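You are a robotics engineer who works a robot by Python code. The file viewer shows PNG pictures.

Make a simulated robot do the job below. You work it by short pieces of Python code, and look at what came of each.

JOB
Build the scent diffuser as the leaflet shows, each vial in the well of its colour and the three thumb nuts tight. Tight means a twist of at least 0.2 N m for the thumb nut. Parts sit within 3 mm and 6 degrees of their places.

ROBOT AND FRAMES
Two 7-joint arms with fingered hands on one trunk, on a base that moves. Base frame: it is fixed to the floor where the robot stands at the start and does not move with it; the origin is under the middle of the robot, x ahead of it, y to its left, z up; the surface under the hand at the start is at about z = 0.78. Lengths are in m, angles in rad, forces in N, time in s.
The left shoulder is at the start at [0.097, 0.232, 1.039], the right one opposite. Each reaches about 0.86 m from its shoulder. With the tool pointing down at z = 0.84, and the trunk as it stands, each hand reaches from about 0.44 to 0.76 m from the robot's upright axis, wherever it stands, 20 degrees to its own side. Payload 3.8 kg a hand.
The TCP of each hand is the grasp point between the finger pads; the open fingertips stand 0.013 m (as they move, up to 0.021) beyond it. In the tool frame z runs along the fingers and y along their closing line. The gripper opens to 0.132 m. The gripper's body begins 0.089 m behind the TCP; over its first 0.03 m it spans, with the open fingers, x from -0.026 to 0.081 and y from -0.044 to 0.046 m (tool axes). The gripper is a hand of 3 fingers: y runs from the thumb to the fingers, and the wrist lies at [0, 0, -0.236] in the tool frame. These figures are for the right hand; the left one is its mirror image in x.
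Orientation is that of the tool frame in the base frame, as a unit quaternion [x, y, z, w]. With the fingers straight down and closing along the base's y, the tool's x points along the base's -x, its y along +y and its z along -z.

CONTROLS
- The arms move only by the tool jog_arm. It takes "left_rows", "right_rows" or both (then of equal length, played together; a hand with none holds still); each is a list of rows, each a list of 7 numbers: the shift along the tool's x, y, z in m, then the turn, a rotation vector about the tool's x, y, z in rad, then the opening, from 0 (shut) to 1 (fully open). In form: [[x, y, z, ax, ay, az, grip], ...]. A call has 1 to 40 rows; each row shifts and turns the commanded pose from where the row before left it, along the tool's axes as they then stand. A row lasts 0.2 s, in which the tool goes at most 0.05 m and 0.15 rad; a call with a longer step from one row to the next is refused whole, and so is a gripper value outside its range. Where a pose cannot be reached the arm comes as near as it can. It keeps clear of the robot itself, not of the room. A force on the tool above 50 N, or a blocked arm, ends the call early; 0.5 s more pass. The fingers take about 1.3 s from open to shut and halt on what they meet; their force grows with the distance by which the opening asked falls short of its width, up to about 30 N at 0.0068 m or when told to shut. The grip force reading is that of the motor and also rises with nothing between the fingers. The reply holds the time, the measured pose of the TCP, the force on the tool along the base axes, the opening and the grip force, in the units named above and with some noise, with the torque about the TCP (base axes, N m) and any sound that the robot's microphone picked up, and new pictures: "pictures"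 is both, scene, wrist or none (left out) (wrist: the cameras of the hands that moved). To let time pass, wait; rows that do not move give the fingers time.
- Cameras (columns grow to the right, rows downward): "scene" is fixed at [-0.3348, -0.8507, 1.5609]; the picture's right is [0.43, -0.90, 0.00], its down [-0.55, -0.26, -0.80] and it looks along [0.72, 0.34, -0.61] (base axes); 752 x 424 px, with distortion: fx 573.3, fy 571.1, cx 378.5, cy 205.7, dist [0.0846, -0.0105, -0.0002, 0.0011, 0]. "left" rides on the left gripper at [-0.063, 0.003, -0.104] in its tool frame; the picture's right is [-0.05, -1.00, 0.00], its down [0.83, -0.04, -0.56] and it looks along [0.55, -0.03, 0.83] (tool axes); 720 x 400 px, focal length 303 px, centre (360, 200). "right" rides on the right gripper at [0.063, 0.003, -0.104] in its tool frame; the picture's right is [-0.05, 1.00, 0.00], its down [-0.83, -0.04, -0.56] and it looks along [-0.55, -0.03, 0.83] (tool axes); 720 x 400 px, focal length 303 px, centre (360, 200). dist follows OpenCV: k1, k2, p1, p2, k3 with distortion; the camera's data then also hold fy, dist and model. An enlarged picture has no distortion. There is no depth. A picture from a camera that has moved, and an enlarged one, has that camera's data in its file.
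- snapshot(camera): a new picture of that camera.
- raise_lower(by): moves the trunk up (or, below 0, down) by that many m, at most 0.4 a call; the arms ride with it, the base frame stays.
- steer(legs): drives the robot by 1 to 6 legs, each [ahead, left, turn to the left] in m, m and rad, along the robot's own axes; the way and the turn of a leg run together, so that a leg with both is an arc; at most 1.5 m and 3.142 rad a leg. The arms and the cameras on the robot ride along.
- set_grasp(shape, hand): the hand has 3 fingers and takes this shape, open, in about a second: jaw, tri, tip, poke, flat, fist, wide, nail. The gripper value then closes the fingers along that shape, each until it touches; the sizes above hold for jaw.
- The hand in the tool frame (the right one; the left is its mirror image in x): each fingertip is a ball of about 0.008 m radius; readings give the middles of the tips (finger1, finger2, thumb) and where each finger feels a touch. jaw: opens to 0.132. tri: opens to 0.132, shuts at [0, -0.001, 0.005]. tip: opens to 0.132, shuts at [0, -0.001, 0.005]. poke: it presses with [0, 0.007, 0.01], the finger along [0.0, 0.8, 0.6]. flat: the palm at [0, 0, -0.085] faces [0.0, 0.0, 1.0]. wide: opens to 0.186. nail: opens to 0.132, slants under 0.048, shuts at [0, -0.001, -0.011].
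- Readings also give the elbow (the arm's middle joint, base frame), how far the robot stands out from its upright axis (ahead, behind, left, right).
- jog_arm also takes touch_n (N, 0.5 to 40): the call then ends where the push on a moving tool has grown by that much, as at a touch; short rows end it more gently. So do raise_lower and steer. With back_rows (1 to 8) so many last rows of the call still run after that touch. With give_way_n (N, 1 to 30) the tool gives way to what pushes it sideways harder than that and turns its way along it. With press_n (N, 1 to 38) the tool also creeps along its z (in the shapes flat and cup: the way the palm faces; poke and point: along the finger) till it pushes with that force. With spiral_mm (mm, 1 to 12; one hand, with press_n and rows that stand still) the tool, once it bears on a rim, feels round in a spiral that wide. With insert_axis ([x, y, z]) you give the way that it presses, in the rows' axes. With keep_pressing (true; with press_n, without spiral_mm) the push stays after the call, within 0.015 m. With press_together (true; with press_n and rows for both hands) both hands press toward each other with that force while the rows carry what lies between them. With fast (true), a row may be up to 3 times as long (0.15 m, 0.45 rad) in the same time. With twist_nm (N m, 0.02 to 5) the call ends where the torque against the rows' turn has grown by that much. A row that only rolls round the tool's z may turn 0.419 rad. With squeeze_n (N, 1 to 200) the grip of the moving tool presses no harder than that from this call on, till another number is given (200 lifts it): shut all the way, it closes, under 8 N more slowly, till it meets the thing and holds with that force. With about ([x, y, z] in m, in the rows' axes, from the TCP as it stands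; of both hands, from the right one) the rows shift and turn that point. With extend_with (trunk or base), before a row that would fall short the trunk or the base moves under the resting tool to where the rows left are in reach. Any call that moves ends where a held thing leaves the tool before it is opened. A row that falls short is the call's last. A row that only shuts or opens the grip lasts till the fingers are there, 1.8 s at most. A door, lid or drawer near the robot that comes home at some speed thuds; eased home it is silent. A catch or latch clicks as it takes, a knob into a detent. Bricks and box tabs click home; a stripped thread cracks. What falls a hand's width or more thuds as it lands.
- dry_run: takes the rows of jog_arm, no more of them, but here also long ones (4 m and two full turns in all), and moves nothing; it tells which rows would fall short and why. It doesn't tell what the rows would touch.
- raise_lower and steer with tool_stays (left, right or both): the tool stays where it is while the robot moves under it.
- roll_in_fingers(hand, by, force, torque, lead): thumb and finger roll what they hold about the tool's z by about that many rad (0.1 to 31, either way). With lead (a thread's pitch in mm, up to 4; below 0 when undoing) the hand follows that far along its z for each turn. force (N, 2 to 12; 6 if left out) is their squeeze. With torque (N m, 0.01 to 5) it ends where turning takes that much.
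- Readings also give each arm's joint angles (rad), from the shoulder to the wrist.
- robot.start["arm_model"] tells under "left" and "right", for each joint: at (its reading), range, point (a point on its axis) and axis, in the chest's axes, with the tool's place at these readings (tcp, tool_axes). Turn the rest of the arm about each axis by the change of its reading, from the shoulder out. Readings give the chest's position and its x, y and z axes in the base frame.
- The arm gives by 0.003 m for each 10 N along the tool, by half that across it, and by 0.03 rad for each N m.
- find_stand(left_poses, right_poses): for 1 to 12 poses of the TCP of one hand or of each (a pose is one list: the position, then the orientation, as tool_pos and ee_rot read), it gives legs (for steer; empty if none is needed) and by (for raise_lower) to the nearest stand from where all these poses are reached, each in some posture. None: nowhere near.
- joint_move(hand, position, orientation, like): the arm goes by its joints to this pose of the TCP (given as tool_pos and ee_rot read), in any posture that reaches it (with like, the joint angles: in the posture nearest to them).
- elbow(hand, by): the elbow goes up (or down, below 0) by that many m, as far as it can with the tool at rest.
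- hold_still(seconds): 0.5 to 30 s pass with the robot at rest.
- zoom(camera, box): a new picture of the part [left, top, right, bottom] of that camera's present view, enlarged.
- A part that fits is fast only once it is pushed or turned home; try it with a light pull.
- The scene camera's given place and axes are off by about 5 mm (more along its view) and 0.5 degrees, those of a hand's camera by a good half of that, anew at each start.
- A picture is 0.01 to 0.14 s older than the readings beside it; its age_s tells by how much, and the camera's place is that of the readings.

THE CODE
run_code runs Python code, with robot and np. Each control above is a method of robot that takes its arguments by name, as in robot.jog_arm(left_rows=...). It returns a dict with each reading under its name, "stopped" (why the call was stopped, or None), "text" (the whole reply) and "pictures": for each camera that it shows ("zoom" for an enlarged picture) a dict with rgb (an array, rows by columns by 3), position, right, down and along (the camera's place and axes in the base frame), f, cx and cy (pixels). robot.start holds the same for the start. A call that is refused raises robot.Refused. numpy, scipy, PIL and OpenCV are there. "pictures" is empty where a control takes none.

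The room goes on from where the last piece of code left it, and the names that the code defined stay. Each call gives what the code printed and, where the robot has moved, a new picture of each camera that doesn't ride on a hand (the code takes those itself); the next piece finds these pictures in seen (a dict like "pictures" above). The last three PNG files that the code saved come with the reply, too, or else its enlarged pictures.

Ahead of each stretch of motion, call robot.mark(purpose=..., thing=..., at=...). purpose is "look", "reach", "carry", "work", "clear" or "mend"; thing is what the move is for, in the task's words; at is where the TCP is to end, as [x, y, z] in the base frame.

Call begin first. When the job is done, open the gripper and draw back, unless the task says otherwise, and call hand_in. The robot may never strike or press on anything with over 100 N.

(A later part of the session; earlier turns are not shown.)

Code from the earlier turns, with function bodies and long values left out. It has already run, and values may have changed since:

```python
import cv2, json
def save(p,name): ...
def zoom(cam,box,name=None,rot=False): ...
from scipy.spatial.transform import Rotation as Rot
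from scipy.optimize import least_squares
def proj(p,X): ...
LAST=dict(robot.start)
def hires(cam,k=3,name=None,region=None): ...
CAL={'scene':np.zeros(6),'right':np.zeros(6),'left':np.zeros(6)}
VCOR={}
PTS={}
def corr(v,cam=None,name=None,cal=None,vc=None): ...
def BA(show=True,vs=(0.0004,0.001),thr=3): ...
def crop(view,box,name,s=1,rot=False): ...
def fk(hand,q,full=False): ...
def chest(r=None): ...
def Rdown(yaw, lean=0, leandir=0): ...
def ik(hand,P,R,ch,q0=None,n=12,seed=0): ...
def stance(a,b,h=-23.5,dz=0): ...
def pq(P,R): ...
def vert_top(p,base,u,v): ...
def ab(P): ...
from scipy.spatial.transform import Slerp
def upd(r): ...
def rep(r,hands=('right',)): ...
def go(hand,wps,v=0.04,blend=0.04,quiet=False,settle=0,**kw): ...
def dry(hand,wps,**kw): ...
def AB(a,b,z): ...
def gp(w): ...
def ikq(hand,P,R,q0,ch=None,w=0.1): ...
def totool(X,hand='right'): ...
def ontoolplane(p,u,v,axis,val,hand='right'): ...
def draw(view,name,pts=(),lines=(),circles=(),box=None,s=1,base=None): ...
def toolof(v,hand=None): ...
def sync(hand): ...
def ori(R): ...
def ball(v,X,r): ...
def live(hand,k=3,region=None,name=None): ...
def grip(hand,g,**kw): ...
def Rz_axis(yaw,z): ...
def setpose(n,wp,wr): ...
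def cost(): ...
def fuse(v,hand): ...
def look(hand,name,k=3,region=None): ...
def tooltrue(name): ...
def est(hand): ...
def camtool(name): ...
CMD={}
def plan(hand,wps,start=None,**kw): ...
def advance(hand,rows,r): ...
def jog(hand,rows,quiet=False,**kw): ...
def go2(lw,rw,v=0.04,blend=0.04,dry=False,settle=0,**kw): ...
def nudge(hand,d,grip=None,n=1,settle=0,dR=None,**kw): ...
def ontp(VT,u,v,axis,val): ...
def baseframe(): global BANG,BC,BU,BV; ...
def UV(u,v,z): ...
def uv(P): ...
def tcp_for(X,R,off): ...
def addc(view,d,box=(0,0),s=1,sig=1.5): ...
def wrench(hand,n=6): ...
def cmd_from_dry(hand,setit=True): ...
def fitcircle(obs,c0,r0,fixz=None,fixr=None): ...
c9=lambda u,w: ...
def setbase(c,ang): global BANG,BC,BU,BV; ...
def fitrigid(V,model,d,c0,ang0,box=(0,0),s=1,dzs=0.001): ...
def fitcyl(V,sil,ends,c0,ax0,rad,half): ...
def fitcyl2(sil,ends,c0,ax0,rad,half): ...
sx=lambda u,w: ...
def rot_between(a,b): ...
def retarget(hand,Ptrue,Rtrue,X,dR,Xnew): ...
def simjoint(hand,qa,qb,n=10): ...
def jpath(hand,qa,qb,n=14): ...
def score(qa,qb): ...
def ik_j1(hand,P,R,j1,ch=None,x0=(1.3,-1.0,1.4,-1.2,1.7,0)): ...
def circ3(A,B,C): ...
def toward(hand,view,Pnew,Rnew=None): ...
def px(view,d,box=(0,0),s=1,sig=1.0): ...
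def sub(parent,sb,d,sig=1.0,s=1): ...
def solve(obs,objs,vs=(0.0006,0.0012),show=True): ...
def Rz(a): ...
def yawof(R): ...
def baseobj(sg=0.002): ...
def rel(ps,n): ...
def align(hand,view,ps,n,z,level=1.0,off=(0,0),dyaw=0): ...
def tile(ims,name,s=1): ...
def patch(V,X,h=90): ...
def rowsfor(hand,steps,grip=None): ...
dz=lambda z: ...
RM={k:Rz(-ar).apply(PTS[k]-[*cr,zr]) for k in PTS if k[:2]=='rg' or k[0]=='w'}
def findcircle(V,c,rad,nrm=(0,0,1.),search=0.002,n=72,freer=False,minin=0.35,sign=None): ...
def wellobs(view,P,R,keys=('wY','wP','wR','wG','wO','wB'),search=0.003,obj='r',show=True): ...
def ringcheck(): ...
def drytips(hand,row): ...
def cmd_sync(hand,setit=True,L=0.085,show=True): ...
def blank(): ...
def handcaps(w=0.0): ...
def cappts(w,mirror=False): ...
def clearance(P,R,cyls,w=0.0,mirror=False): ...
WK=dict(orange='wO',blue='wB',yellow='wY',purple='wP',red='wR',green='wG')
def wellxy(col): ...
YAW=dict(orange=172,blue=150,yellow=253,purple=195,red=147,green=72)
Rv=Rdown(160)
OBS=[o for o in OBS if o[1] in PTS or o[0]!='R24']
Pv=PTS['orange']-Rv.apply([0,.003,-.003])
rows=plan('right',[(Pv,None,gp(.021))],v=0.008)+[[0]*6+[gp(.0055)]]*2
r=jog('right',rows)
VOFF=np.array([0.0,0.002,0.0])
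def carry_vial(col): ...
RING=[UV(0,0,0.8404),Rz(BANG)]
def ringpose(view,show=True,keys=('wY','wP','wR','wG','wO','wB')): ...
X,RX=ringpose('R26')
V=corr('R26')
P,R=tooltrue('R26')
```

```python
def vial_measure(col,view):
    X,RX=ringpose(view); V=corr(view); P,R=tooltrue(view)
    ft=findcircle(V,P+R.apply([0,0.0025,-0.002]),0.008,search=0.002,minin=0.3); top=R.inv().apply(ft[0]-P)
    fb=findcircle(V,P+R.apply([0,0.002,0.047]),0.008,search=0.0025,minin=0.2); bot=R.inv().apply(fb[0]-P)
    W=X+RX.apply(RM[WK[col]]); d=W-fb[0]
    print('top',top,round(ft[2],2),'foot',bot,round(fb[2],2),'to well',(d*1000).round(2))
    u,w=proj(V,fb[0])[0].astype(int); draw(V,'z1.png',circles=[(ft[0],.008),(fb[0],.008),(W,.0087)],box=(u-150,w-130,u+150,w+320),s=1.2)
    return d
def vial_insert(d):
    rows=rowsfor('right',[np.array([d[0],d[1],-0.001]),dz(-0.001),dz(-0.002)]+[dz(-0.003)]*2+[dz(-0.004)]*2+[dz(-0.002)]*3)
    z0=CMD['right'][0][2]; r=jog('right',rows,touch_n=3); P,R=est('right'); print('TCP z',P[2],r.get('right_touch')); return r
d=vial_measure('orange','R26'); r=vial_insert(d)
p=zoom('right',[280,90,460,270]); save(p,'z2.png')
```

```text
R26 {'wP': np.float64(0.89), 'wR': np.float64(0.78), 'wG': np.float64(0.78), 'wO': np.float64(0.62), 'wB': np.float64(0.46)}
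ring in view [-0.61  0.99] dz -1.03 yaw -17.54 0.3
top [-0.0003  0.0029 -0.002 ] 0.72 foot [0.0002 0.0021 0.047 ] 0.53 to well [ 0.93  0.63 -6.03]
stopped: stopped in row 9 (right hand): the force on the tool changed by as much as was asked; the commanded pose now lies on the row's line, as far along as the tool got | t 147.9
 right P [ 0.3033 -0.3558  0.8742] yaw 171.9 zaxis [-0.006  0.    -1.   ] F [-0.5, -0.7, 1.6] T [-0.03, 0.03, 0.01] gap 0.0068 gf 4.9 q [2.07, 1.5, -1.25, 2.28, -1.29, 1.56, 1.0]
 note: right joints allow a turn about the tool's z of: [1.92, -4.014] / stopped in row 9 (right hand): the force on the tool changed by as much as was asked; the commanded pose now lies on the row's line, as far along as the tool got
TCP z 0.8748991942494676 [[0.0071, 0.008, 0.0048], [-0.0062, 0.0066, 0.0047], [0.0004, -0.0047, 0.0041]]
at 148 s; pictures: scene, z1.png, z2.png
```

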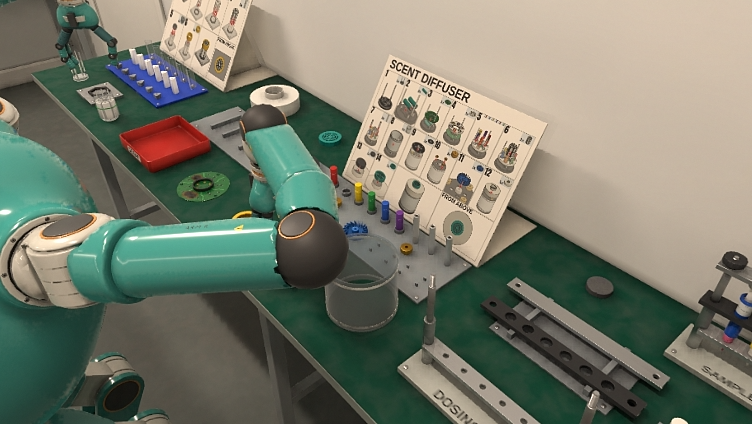

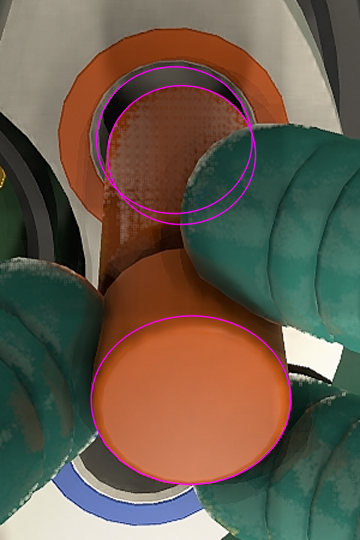

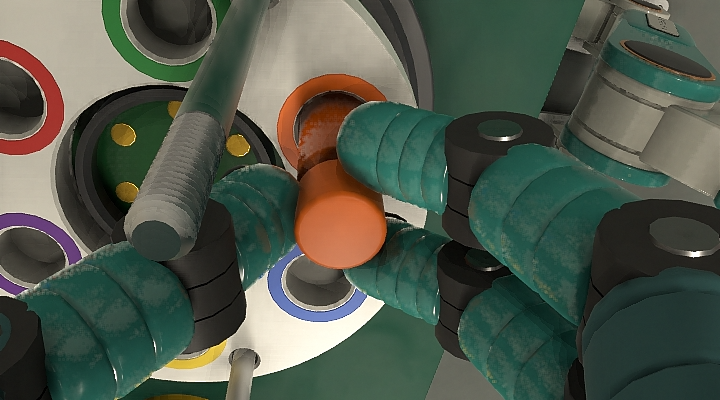

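```python
def release_and_fetch(prev,col,yawp):
    cmd_sync('right',show=False); Pc,Rc=CMD['right']
    robot.mark(purpose='clear',thing=prev+' vial',at=[float(Pc[0]),float(Pc[1]),0.96])
    jog('right',[[0]*6+[gp(.017)]],quiet=True)
    Rv=Rdown(yawp); Pv=PTS[col]-Rv.apply([0,.003,-.003])
    robot.mark(purpose='reach',thing=col+' vial',at=Pv.tolist())
    mid=Pc*0.5+Pv*0.5; mid[2]=0.965; Rm=Slerp([0,1],Rot.concatenate([Rc,Rv]))(0.6)
    wps=[(Pc+[0,0,0.012],None,None,0.012),(np.array([Pc[0],Pc[1],0.972]),None,None),(mid,Rm,gp(.024)),(Pv+[0,0,0.075],Rv,None),(Pv+[0,0,0.012],None,None,0.02),(Pv,None,gp(.021),0.006)]
    r=go('right',wps,v=0.04,blend=[0,0.02,0.05,0.04,0],settle=1,quiet=True)
    if r['stopped']: rep(r); return False
    v=look('right','Rt',4,(270,110,450,250)); V=corr('Rt'); P,R=tooltrue('Rt')
    f=findcircle(V,P+R.apply([0,.003,-.003]),0.008,search=0.004,minin=0.4); o=R.inv().apply(f[0]-P); print('vial in tool',o,round(f[2],2),LAST['right_force'])
    if np.linalg.norm(o[:2]-[0,.003])>0.003: save(v,'z2.png'); return False
    r=jog('right',[[0]*6+[gp(.005)]]*2,quiet=True); print('grip',r['right_finger_gap'],r['right_finger_force'],r.get('right_touch'))
    return r['right_finger_force']>3
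VOFF=np.array([0.0002,0.0021,0.0])
if release_and_fetch('orange','blue',155):
    carry_vial('blue'); v=look('right','R26',4,(200,0,560,330)); d=vial_measure('blue','R26'); crop('R26',[0,0,1440,1320],'z2.png',0.55)
```

```text
vial in tool [-0.0004  0.0014 -0.003 ] 0.64 [-0.3, -0.2, 0.9]
grip 0.0085 18.6 [[0.0071, 0.0066, 0.0043], [-0.007, 0.0084, 0.0038], [-0.0012, -0.0026, 0.0032]]
stopped: None | t 158.2
 right P [ 0.3144 -0.32    0.8896] yaw 150.2 zaxis [ 0.001  0.003 -1.   ] F [-0.1, 0.4, 0.0] T [0.01, 0.01, -0.03] gap 0.0071 gf 8.6 q [2.11, 1.38, -1.2, 2.26, -1.26, 1.6, 1.51]
 note: right joints allow a turn about the tool's z of: [1.571, -4.538]
[[0.0113, 0.0091, 0.0036], [-0.0123, 0.012, 0.0052], [-0.0003, -0.0105, 0.004]] [[0.0066, 0.0067, 0.0043], [-0.0063, 0.0091, 0.0043], [-0.0016, -0.0041, 0.004]]
R26 {'wP': np.float64(1.0), 'wR': np.float64(0.5), 'wG': np.float64(0.72), 'wO': np.float64(0.71), 'wB': np.float64(0.64)}
ring in view [-0.39  0.53] dz -1.63 yaw -17.59 0.3
top [-0.0002  0.0045 -0.002 ] 0.51 foot [0.0025 0.0023 0.047 ] 0.36 to well [ 1.41  2.81 -4.86]
at 158 s; pictures: scene, z1.png, z2.png
```

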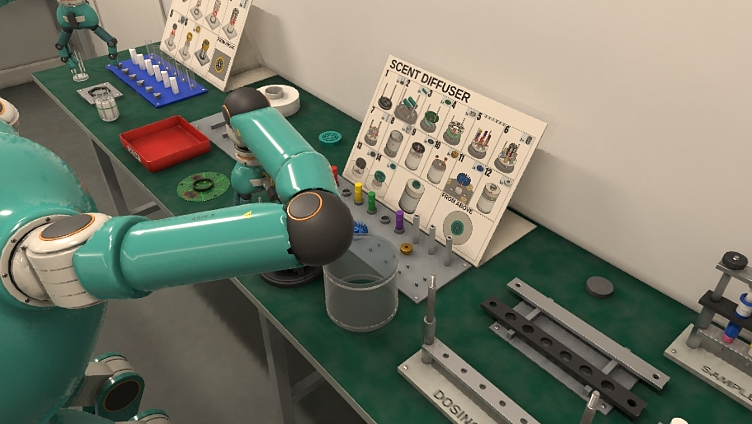

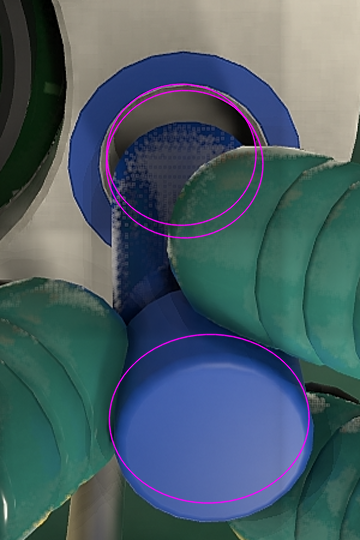

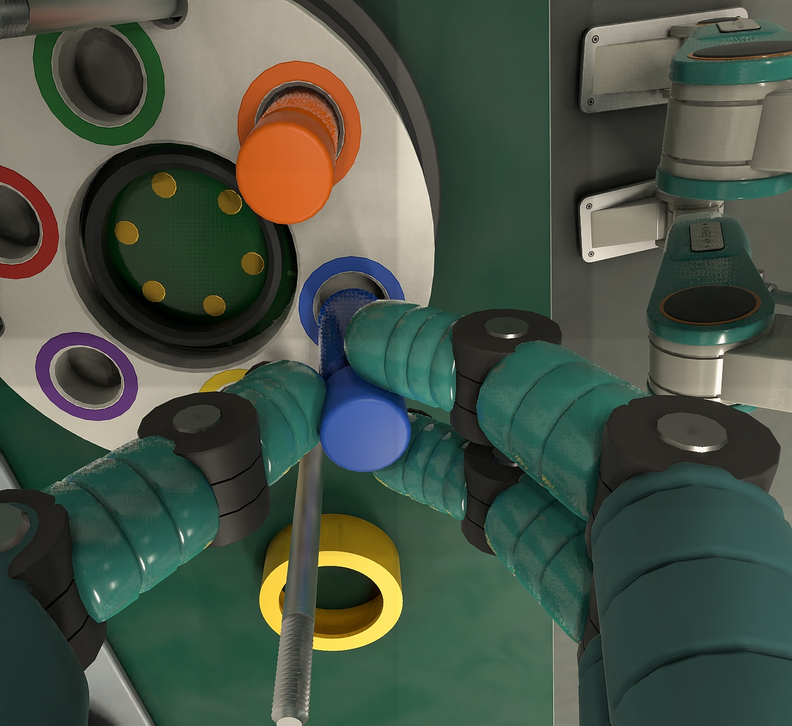

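```python
def satview(V):
    im=V['rgb'].astype(np.float32); s=(im.max(2)-im.min(2))/(im.max(2)+25); o=dict(V); o['rgb']=np.repeat((cv2.GaussianBlur(s,(0,0),1.2)*255)[...,None],3,2); return o
def vial_measure(col,view):
    X,RX=ringpose(view); V=corr(view); P,R=tooltrue(view)
    ft=findcircle(V,P+R.apply([-0.0005,0.003,-0.003]),0.0079,search=0.003,minin=0.3); top=R.inv().apply(ft[0]-P)
    tp=np.array(LAST['right_fingertips']); xt=0.3*(tp[0,1]-tp[1,1]); zt=np.clip(-0.003+0.6*(top[0]-xt)/0.64,-0.0055,-0.001)
    fb=findcircle(satview(V),P+R.apply([0,0.002,zt+0.049]),0.0079,search=0.0035,minin=0.2,sign=-1); bot=R.inv().apply(fb[0]-P)
    W=X+RX.apply(RM[WK[col]]); d=W-fb[0]
    print('top',top,round(ft[2],2),'foot',bot,round(fb[2],2),'to well',(d*1000).round(2))
    u,w=proj(V,fb[0])[0].astype(int); draw(V,'z1.png',circles=[(ft[0],.008),(fb[0],.008),(W,.0087)],box=(u-150,w-130,u+150,w+320),s=1.2)
    return d
d=vial_measure('blue','R26')
```

```text
R26 {'wP': np.float64(1.0), 'wR': np.float64(0.5), 'wG': np.float64(0.72), 'wO': np.float64(0.71), 'wB': np.float64(0.64)}
ring in view [-0.39  0.53] dz -1.63 yaw -17.59 0.3
top [-0.0016  0.0047 -0.003 ] 0.69 foot [-0.001   0.0027  0.0453] 0.49 to well [-0.01 -0.41 -6.55]
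at 158 s; pictures: z1.png
```

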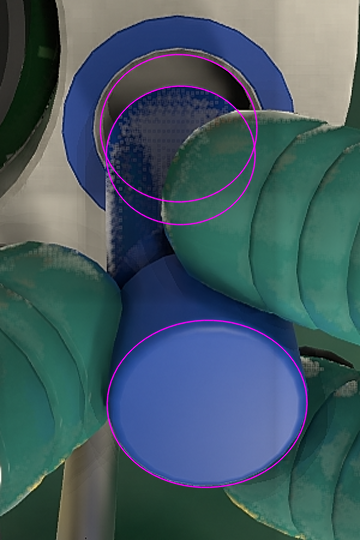

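```python
r=vial_insert(d); P,R=est('right')
def pickclear(col,yaw,left):
    R=Rdown(yaw); P=PTS[col]-R.apply([0,.003,-.003])
    return clearance(P,R,[(*PTS[k][:2],PTS[k][2],0.008) for k in left]+[(*PTS[k][:2],0.8545,0.005) for k in('sp1','sp2')],0.004)
print([round(1000*pickclear('yellow',y,['green','red','purple'])) for y in(156,175,190,205)])
if P[2]<0.8765 and release_and_fetch('blue','yellow',185):
    carry_vial('yellow'); v=look('right','R26',4,(200,0,560,330)); d=vial_measure('yellow','R26'); crop('R26',[0,0,1440,1320],'z2.png',0.55)
```

```text
stopped: stopped in row 10 (right hand): the force on the tool changed by as much as was asked; the commanded pose now lies on the row's line, as far along as the tool got | t 160.6
 right P [ 0.3153 -0.3198  0.873 ] yaw 150.2 zaxis [ 0.001  0.003 -1.   ] F [-0.1, 0.1, 1.7] T [0.01, -0.02, 0.01] gap 0.0075 gf 8.9 q [2.07, 1.37, -1.22, 2.28, -1.3, 1.57, 1.52]
 note: right joints allow a turn about the tool's z of: [1.396, -4.538] / stopped in row 10 (right hand): the force on the tool changed by as much as was asked; the commanded pose now lies on the row's line, as far along as the tool got
TCP z 0.8732736559461141 [[0.0071, 0.0071, 0.0043], [-0.0069, 0.0091, 0.0038], [-0.0012, -0.0037, 0.0043]]
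[19, 13, 7, 1]
vial in tool [-0.0003  0.0024 -0.003 ] 0.58 [0.5, -0.1, 0.1]
grip 0.0086 12.7 [[0.0057, 0.0075, 0.004], [-0.0078, 0.0082, 0.0036], [-0.0006, -0.0039, 0.0031]]
stopped: None | t 171.8
 right P [ 0.3534 -0.3089  0.8921] yaw 253.1 zaxis [-0.    -0.002 -1.   ] F [0.3, -0.2, -0.4] T [-0.03, -0.03, 0.0] gap 0.0077 gf 11.3 q [2.14, 1.26, -1.24, 2.13, -1.29, 1.62, -0.3]
 note: right joints allow a turn about the tool's z of: [3.316, -2.793]
[[0.0127, 0.0097, 0.0039], [-0.0127, 0.0116, 0.0038], [0.0002, -0.0112, 0.003]] [[0.0063, 0.0067, 0.0045], [-0.0078, 0.008, 0.004], [-0.0004, -0.0042, 0.0047]]
R26 {'wY': np.float64(0.64), 'wP': np.float64(1.0), 'wR': np.float64(0.68), 'wG': np.float64(1.0)}
ring in view [ 0.37 -0.11] dz -0.94 yaw -17.57 0.2
top [-0.0012  0.0038 -0.003 ] 0.72 foot [-0.0006  0.0017  0.0454] 0.5 to well [ 1.05  0.35 -7.53]
at 172 s; pictures: scene, z1.png, z2.png
```

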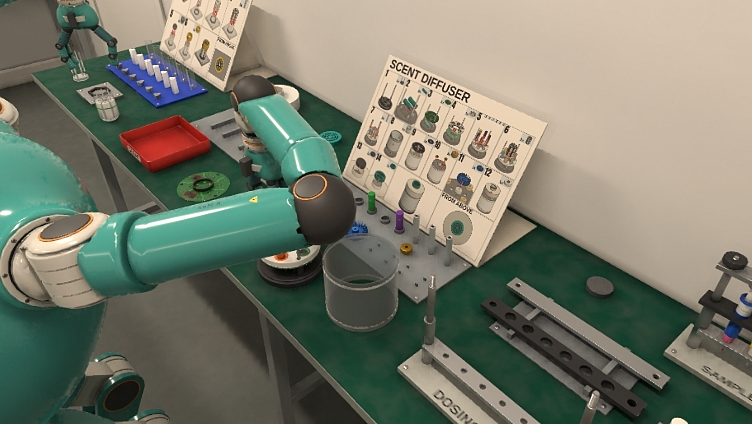

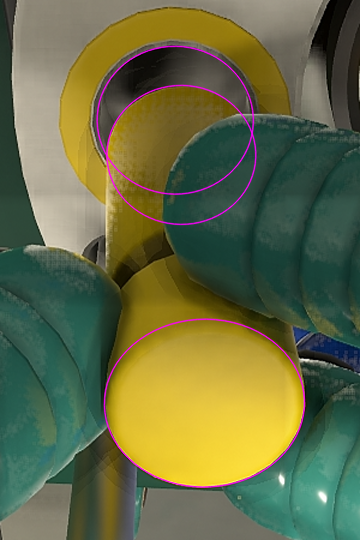

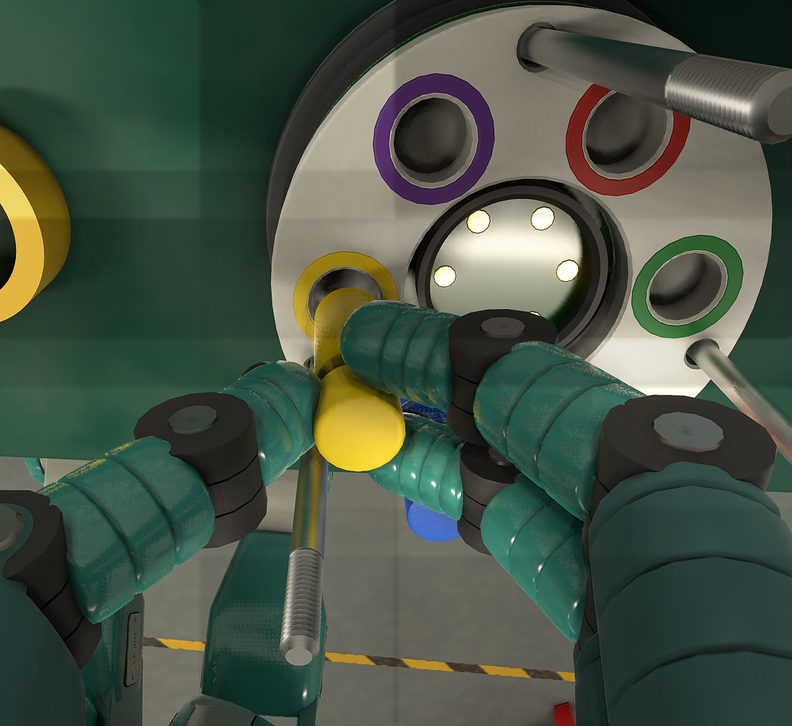

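```python
r=vial_insert(d); P,R=est('right')
print([round(1000*pickclear('purple',y,['green','red'])) for y in(156,170,180,190)])
if P[2]<0.8765 and release_and_fetch('yellow','purple',175):
    carry_vial('purple'); v=look('right','R26',4,(200,0,560,330)); d=vial_measure('purple','R26'); crop('R26',[0,0,1440,1320],'z2.png',0.5)
```

```text
stopped: stopped in row 9 (right hand): the force on the tool changed by as much as was asked; the commanded pose now lies on the row's line, as far along as the tool got | t 174.2
 right P [ 0.3543 -0.3061  0.8729] yaw 253.1 zaxis [-0.    -0.002 -1.   ] F [0.1, -0.1, 0.5] T [0.03, 0.01, 0.0] gap 0.0077 gf 11.3 q [2.1, 1.25, -1.25, 2.14, -1.33, 1.59, -0.3]
 note: right joints allow a turn about the tool's z of: [3.316, -2.618] / stopped in row 9 (right hand): the force on the tool changed by as much as was asked; the commanded pose now lies on the row's line, as far along as the tool got
TCP z 0.8741540442827433 [[0.0062, 0.0064, 0.0032], [-0.0079, 0.0083, 0.0045], [0.0001, -0.0042, 0.0032]]
[26, 21, 18, 14]
vial in tool [ 0.001   0.0031 -0.003 ] 0.6 [-0.1, -0.7, 0.6]
grip 0.0101 16.2 [[0.0071, 0.0097, 0.0036], [-0.0061, 0.0072, 0.0028], [-0.0005, -0.0034, 0.0025]]
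stopped: None | t 185.5
 right P [ 0.3835 -0.3395  0.8924] yaw 194.8 zaxis [-0.002  0.004 -1.   ] F [0.0, 0.7, -0.2] T [0.02, 0.0, -0.01] gap 0.0082 gf 10.7 q [2.2, 1.28, -1.34, 1.99, -1.29, 1.59, 0.55]
 note: right joints allow a turn about the tool's z of: [2.443, -3.491]
[[0.0118, 0.0135, 0.005], [-0.0114, 0.0082, 0.0042], [-0.0004, -0.0103, 0.0033]] [[0.0071, 0.0088, 0.0037], [-0.0067, 0.0071, 0.0042], [0.0002, -0.0045, 0.0023]]
R26 {'wP': np.float64(0.47), 'wR': np.float64(1.0), 'wG': np.float64(1.0), 'wO': np.float64(0.78), 'wB': np.float64(0.47)}
ring in view [-0.18  0.52] dz -0.77 yaw -17.53 4.7
top [-0.      0.0044 -0.003 ] 0.49 foot [0.0014 0.0023 0.0445] 0.31 to well [-0.91  2.03 -8.77]
at 185 s; pictures: scene, z1.png, z2.png
```

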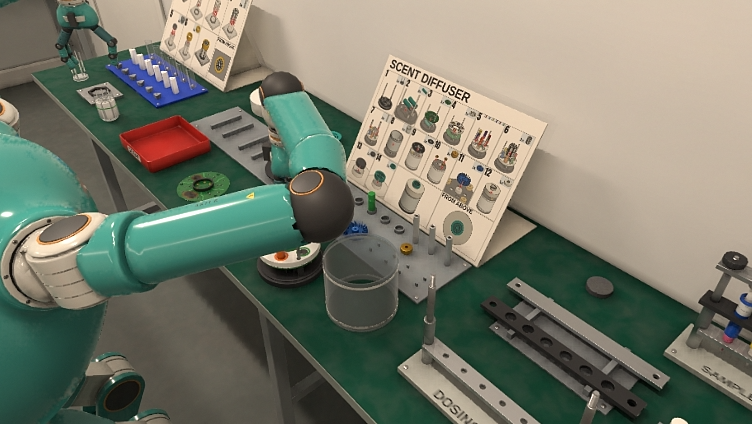

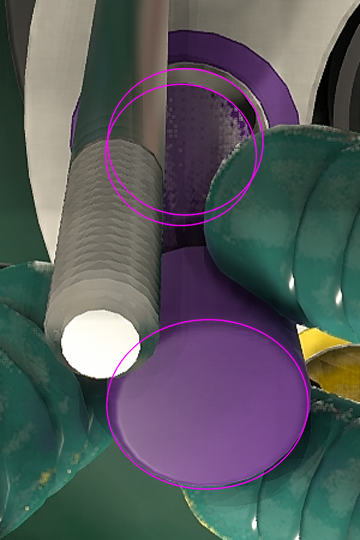

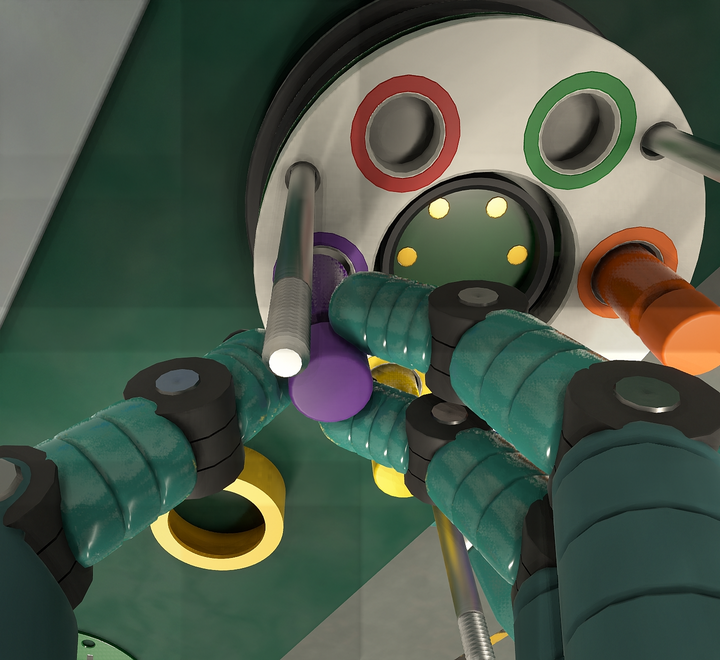

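```python
r=vial_insert(d*0.9); P,R=est('right')
if P[2]<0.8765 and release_and_fetch('purple','red',152):
    carry_vial('red'); v=look('right','R26',4,(200,0,560,330)); d=vial_measure('red','R26'); crop('R26',[0,0,1440,1320],'z2.png',0.5)
```

```text
stopped: stopped in row 10 (right hand): the force on the tool changed by as much as was asked; the commanded pose now lies on the row's line, as far along as the tool got | t 188.1
 right P [ 0.3827 -0.3374  0.8717] yaw 194.8 zaxis [-0.002  0.004 -1.   ] F [0.8, -0.6, 1.5] T [0.0, 0.0, 0.02] gap 0.008 gf 10.5 q [2.16, 1.27, -1.35, 2.02, -1.32, 1.56, 0.57]
 note: right joints allow a turn about the tool's z of: [2.443, -3.491] / stopped in row 10 (right hand): the force on the tool changed by as much as was asked; the commanded pose now lies on the row's line, as far along as the tool got
TCP z 0.8721237718649008 [[0.0084, 0.0092, 0.0043], [-0.0066, 0.0068, 0.0036], [0.0002, -0.0035, 0.0039]]
vial in tool [ 0.0004  0.003  -0.003 ] 0.62 [0.9, 1.0, 0.1]
grip 0.0091 12.8 [[0.0081, 0.0096, 0.0042], [-0.0059, 0.0078, 0.0036], [-0.0002, -0.0026, 0.0032]]
stopped: None | t 198.4
 right P [ 0.3698 -0.3797  0.8911] yaw 147.2 zaxis [ 0.001 -0.002 -1.   ] F [0.5, 0.5, -0.3] T [0.01, -0.03, -0.05] gap 0.008 gf 12.8 q [2.19, 1.39, -1.38, 2.0, -1.29, 1.57, 1.28]
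 note: right joints allow a turn about the tool's z of: [1.745, -4.189]
[[0.0116, 0.0126, 0.004], [-0.0109, 0.0102, 0.0037], [0.0002, -0.0098, 0.0032]] [[0.0078, 0.008, 0.0046], [-0.0059, 0.0077, 0.0037], [-0.0003, -0.0037, 0.0037]]
R26 {'wR': np.float64(0.61), 'wG': np.float64(1.0), 'wO': np.float64(0.5), 'wB': np.float64(0.53)}
ring in view [-0.69  0.26] dz -0.58 yaw -17.44 0.2
top [-0.0002  0.0045 -0.003 ] 0.62 foot [0.0003 0.0026 0.0451] 0.51 to well [ 0.31 -0.63 -6.18]
at 198 s; pictures: scene, z1.png, z2.png
```

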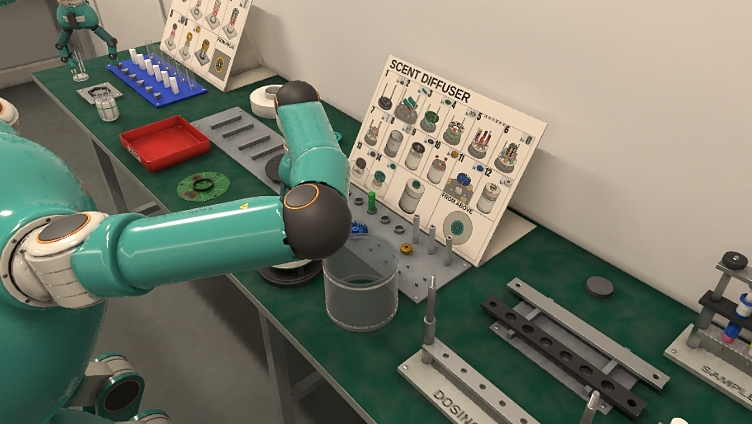

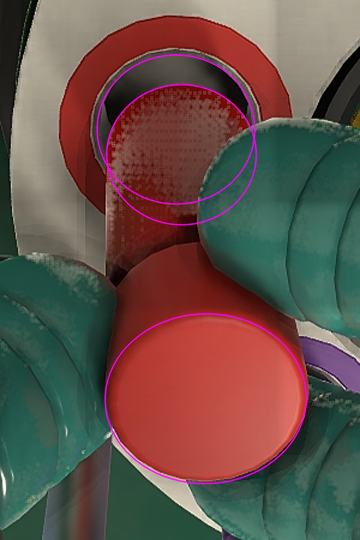

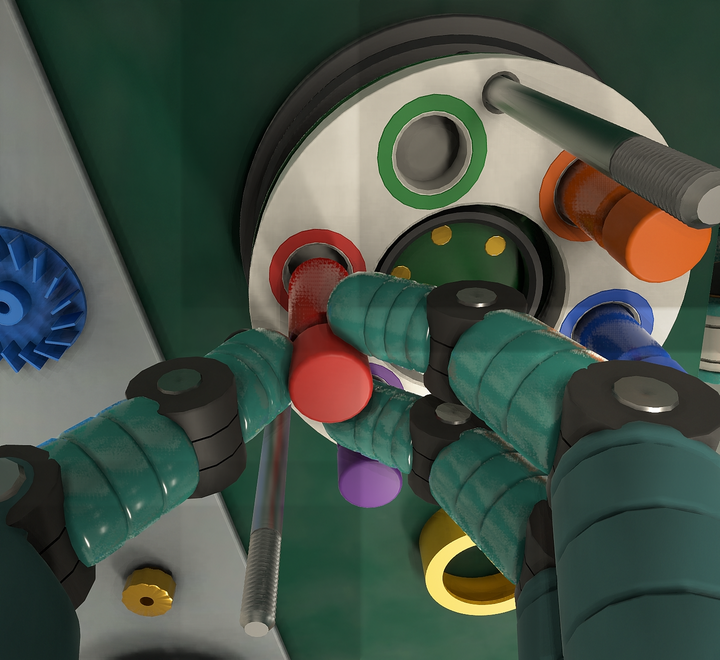

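```python
r=vial_insert(d); P,R=est('right')
if P[2]<0.8765 and release_and_fetch('red','green',115):
    carry_vial('green'); v=look('right','R26',4,(200,0,560,330)); crop('R26',[0,0,1440,1320],'z2.png',0.5); d=vial_measure('green','R26')
```

```text
stopped: stopped in row 10 (right hand): the force on the tool changed by as much as was asked; the commanded pose now lies on the row's line, as far along as the tool got | t 200.9
 right P [ 0.3701 -0.3804  0.8729] yaw 147.2 zaxis [ 0.  0. -1.] F [0.6, 0.9, 0.5] T [-0.02, 0.01, 0.02] gap 0.0077 gf 8.4 q [2.2, 1.39, -1.44, 2.02, -1.31, 1.53, 1.28]
 note: right joints allow a turn about the tool's z of: [1.745, -4.189] / stopped in row 10 (right hand): the force on the tool changed by as much as was asked; the commanded pose now lies on the row's line, as far along as the tool got
TCP z 0.8732197335814983 [[0.0064, 0.0084, 0.0036], [-0.0058, 0.0083, 0.0033], [-0.0007, -0.004, 0.0043]]
vial in tool [ 0.0018  0.0032 -0.003 ] 0.61 [-0.4, -0.2, 0.3]
grip 0.0083 12.2 [[0.0068, 0.0107, 0.0048], [-0.0059, 0.0065, 0.0041], [0.0007, -0.0032, 0.0038]]
stopped: None | t 211.2
 right P [ 0.3288 -0.3908  0.893 ] yaw 72.1 zaxis [ 0.002 -0.    -1.   ] F [0.2, -1.9, 0.2] T [0.04, -0.02, -0.02] gap 0.0081 gf 9.5 q [2.33, 1.53, -1.53, 2.13, -1.24, 1.52, 2.57]
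 note: right joints allow a turn about the tool's z of: [0.349, -5.585]
[[0.0127, 0.0126, 0.0056], [-0.0124, 0.0073, 0.0035], [0.0004, -0.011, 0.0028]] [[0.0075, 0.0091, 0.0049], [-0.0058, 0.0067, 0.0044], [0.0009, -0.0036, 0.0035]]
R26 {'wY': np.float64(0.81), 'wP': np.float64(0.46), 'wG': np.float64(0.46), 'wO': np.float64(0.71), 'wB': np.float64(0.76)}
ring in view [ 0.28 -0.39] dz -0.61 yaw -17.61 5.4
top [ 0.0007  0.0041 -0.003 ] 0.72 foot [0.0013 0.0021 0.0452] 0.51 to well [-0.14  0.22 -8.14]
at 211 s; pictures: scene, z2.png, z1.png
```

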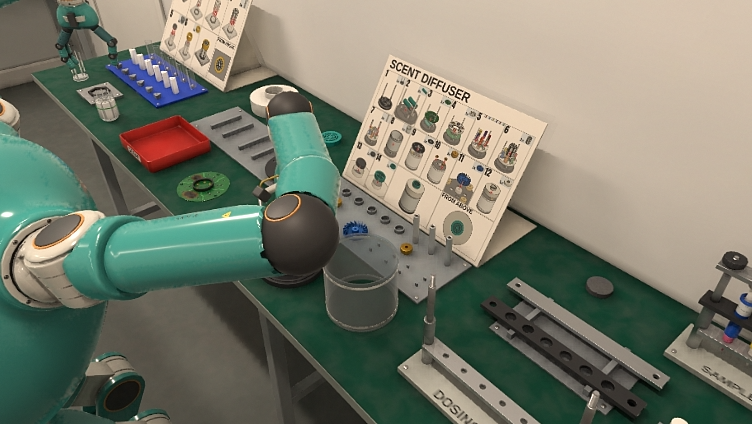

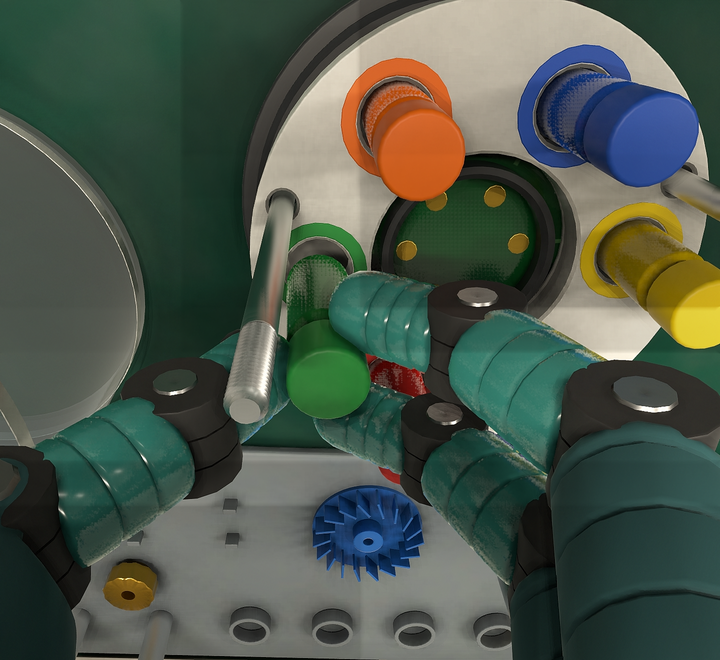

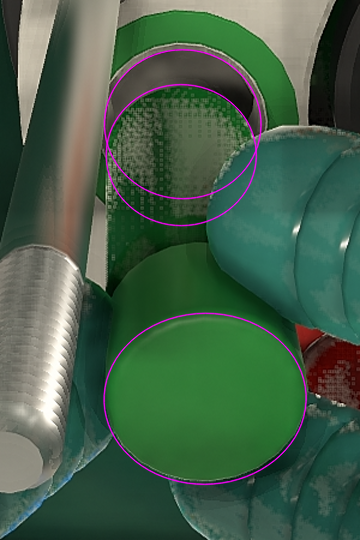

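```python
r=vial_insert(d); P,R=est('right')
if P[2]<0.8765:
    cmd_sync('right',show=False); Pc,Rc=CMD['right']
    robot.mark(purpose='clear',thing='green vial',at=AB(0.655,-0.33,0.98).tolist())
    jog('right',[[0]*6+[gp(.017)]],quiet=True)
    wps=[(Pc+[0,0,0.012],None,None,0.012),(np.array([Pc[0],Pc[1],0.975]),None,None),(AB(0.655,-0.33,0.98),Rdown(212),gp(.07))]
    r=go('right',wps,v=0.04,blend=[0,0.025],settle=1)
    v=look('right','R27',6,(250,230,470,400)); save(v,'z1.png')
    v=look('left','L14',6,(300,55,420,175)); crop('L14',[0,0,720,720],'z2.png',1.3)
    v,_=hires('scene',6,'Sc',region=(80,80,135,130)); crop('Sc',[0,0,330,300],'z3.png',2.5)
```

```text
stopped: stopped in row 9 (right hand): the force on the tool changed by as much as was asked; the commanded pose now lies on the row's line, as far along as the tool got | t 213.5
 right P [ 0.3289 -0.3899  0.8747] yaw 72.1 zaxis [ 0.  0. -1.] F [-0.7, -0.8, 0.2] T [0.04, 0.02, 0.02] gap 0.0067 gf 9.9 q [2.29, 1.53, -1.54, 2.15, -1.28, 1.48, 2.58]
 note: right joints allow a turn about the tool's z of: [0.349, -5.585] / stopped in row 9 (right hand): the force on the tool changed by as much as was asked; the commanded pose now lies on the row's line, as far along as the tool got
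TCP z 0.8747988660160584 [[0.0071, 0.0087, 0.0055], [-0.0056, 0.0057, 0.0038], [0.0007, -0.005, 0.0037]]
stopped: None | t 220.0
 right P [ 0.4699 -0.5632  0.9812] yaw 212.1 zaxis [-0.001  0.003 -1.   ] F [0.0, 0.4, 0.3] T [-0.03, -0.01, 0.01] gap 0.0693 gf 0.1 q [2.26, 1.16, -1.33, 0.96, -1.43, 1.87, -0.63]
 note: right joints allow a turn about the tool's z of: [3.665, -2.269]
at 220 s; pictures: scene, z1.png, z2.png, z3.png
```

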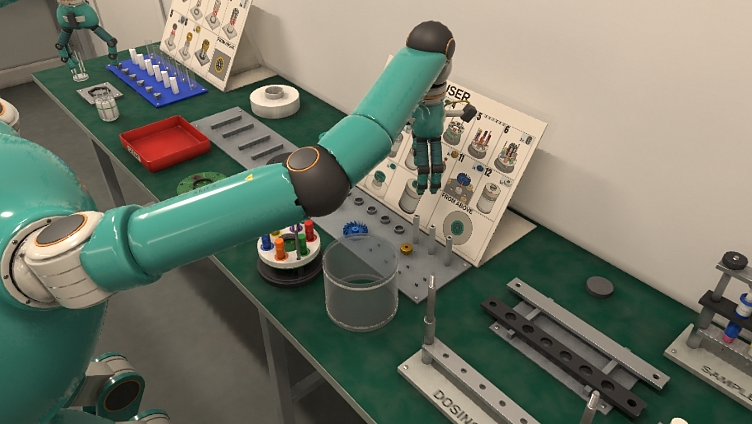

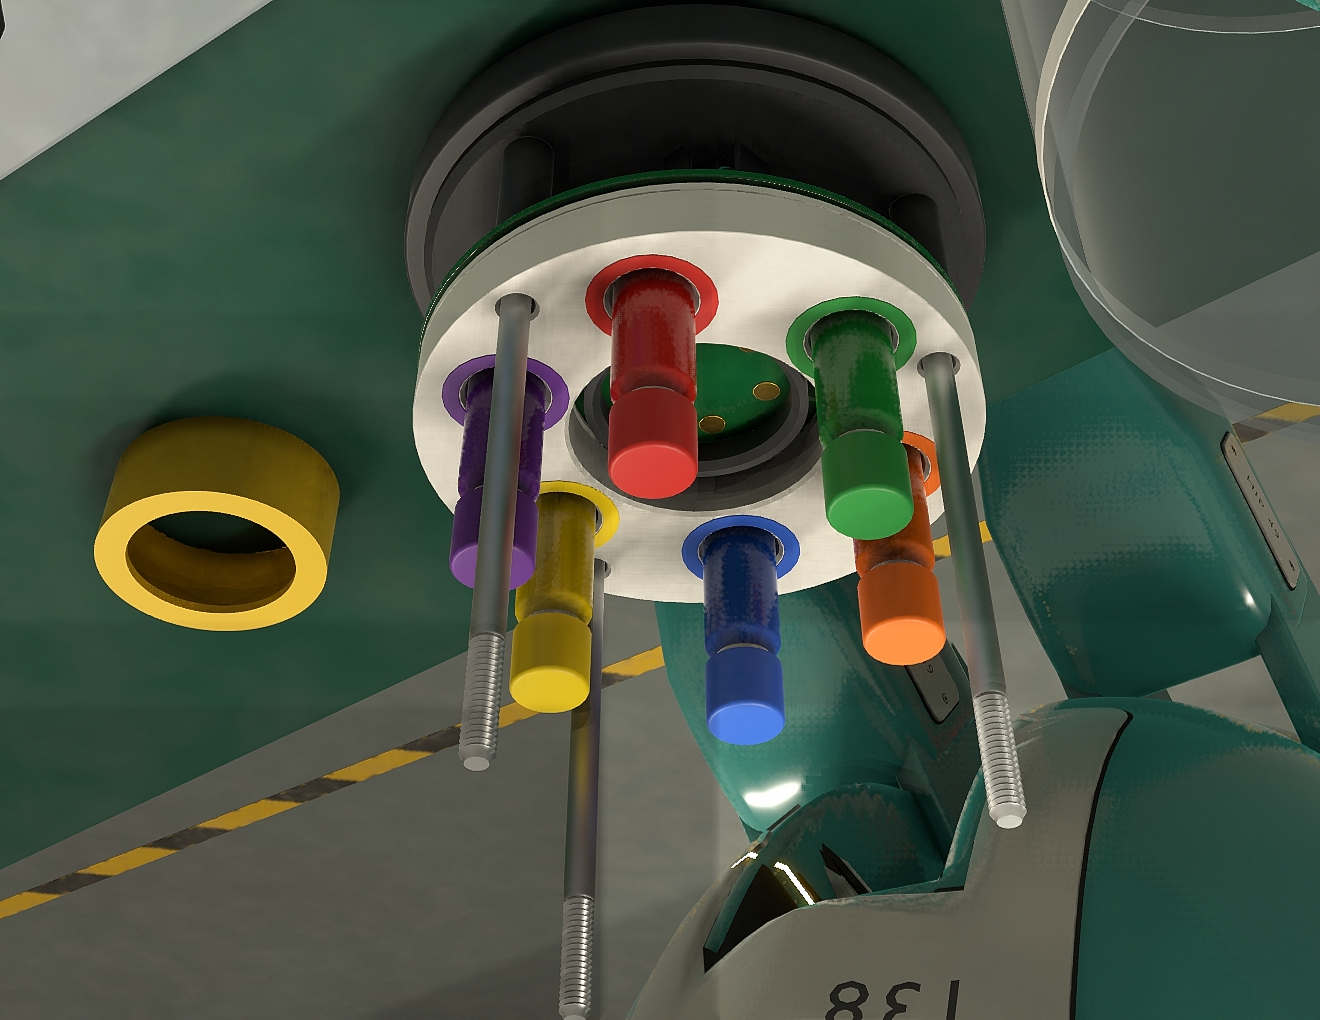

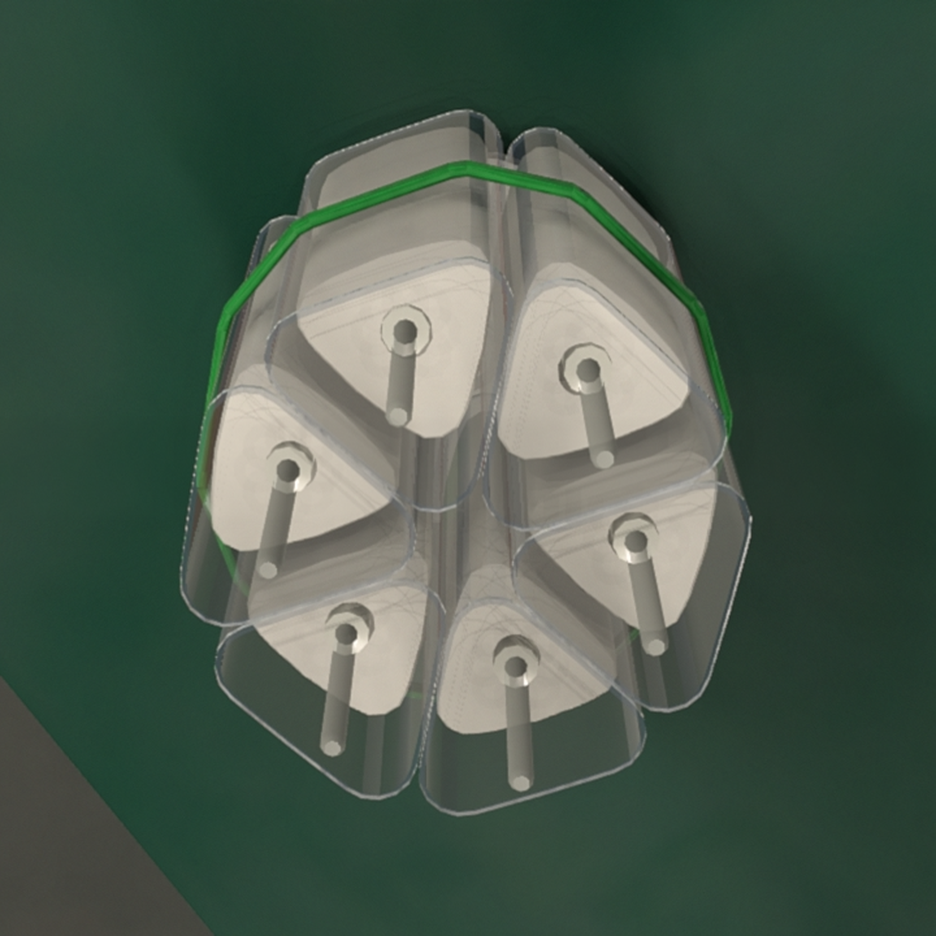

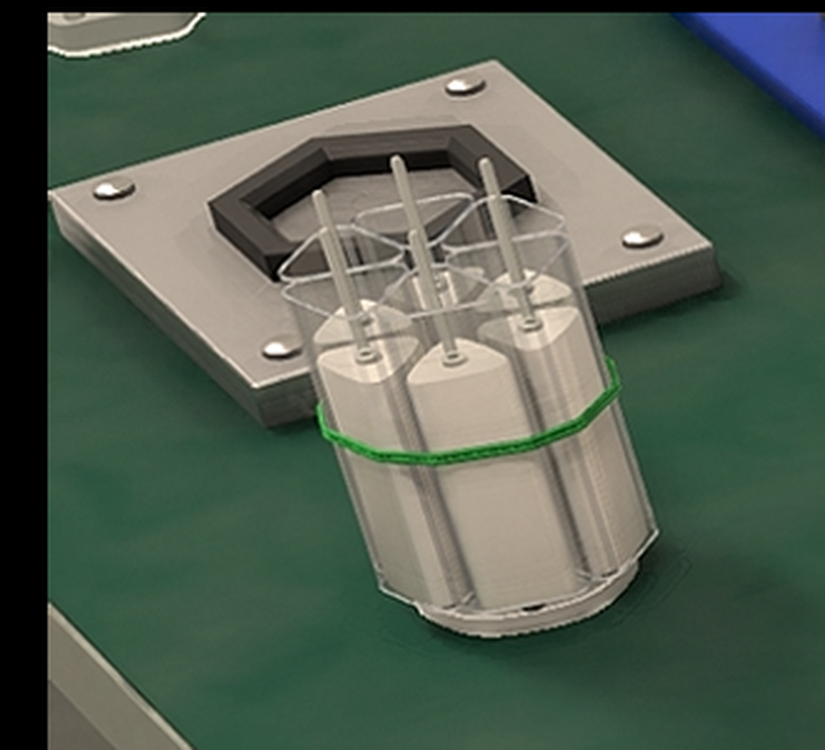

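```python
v=look('right','R28',3); crop('R28',[0,0,2160,1200],'z1.png',0.5)
v,_=hires('scene',6,'Sl',region=(490,125,535,180)); crop('Sl',[0,0,270,330],'z2.png',3)
v,_=hires('scene',6,'Sl2',region=(360,112,392,150)); crop('Sl2',[0,0,192,228],'z3.png',4)
```

```text
at 220 s; pictures: z1.png, z2.png, z3.png
```

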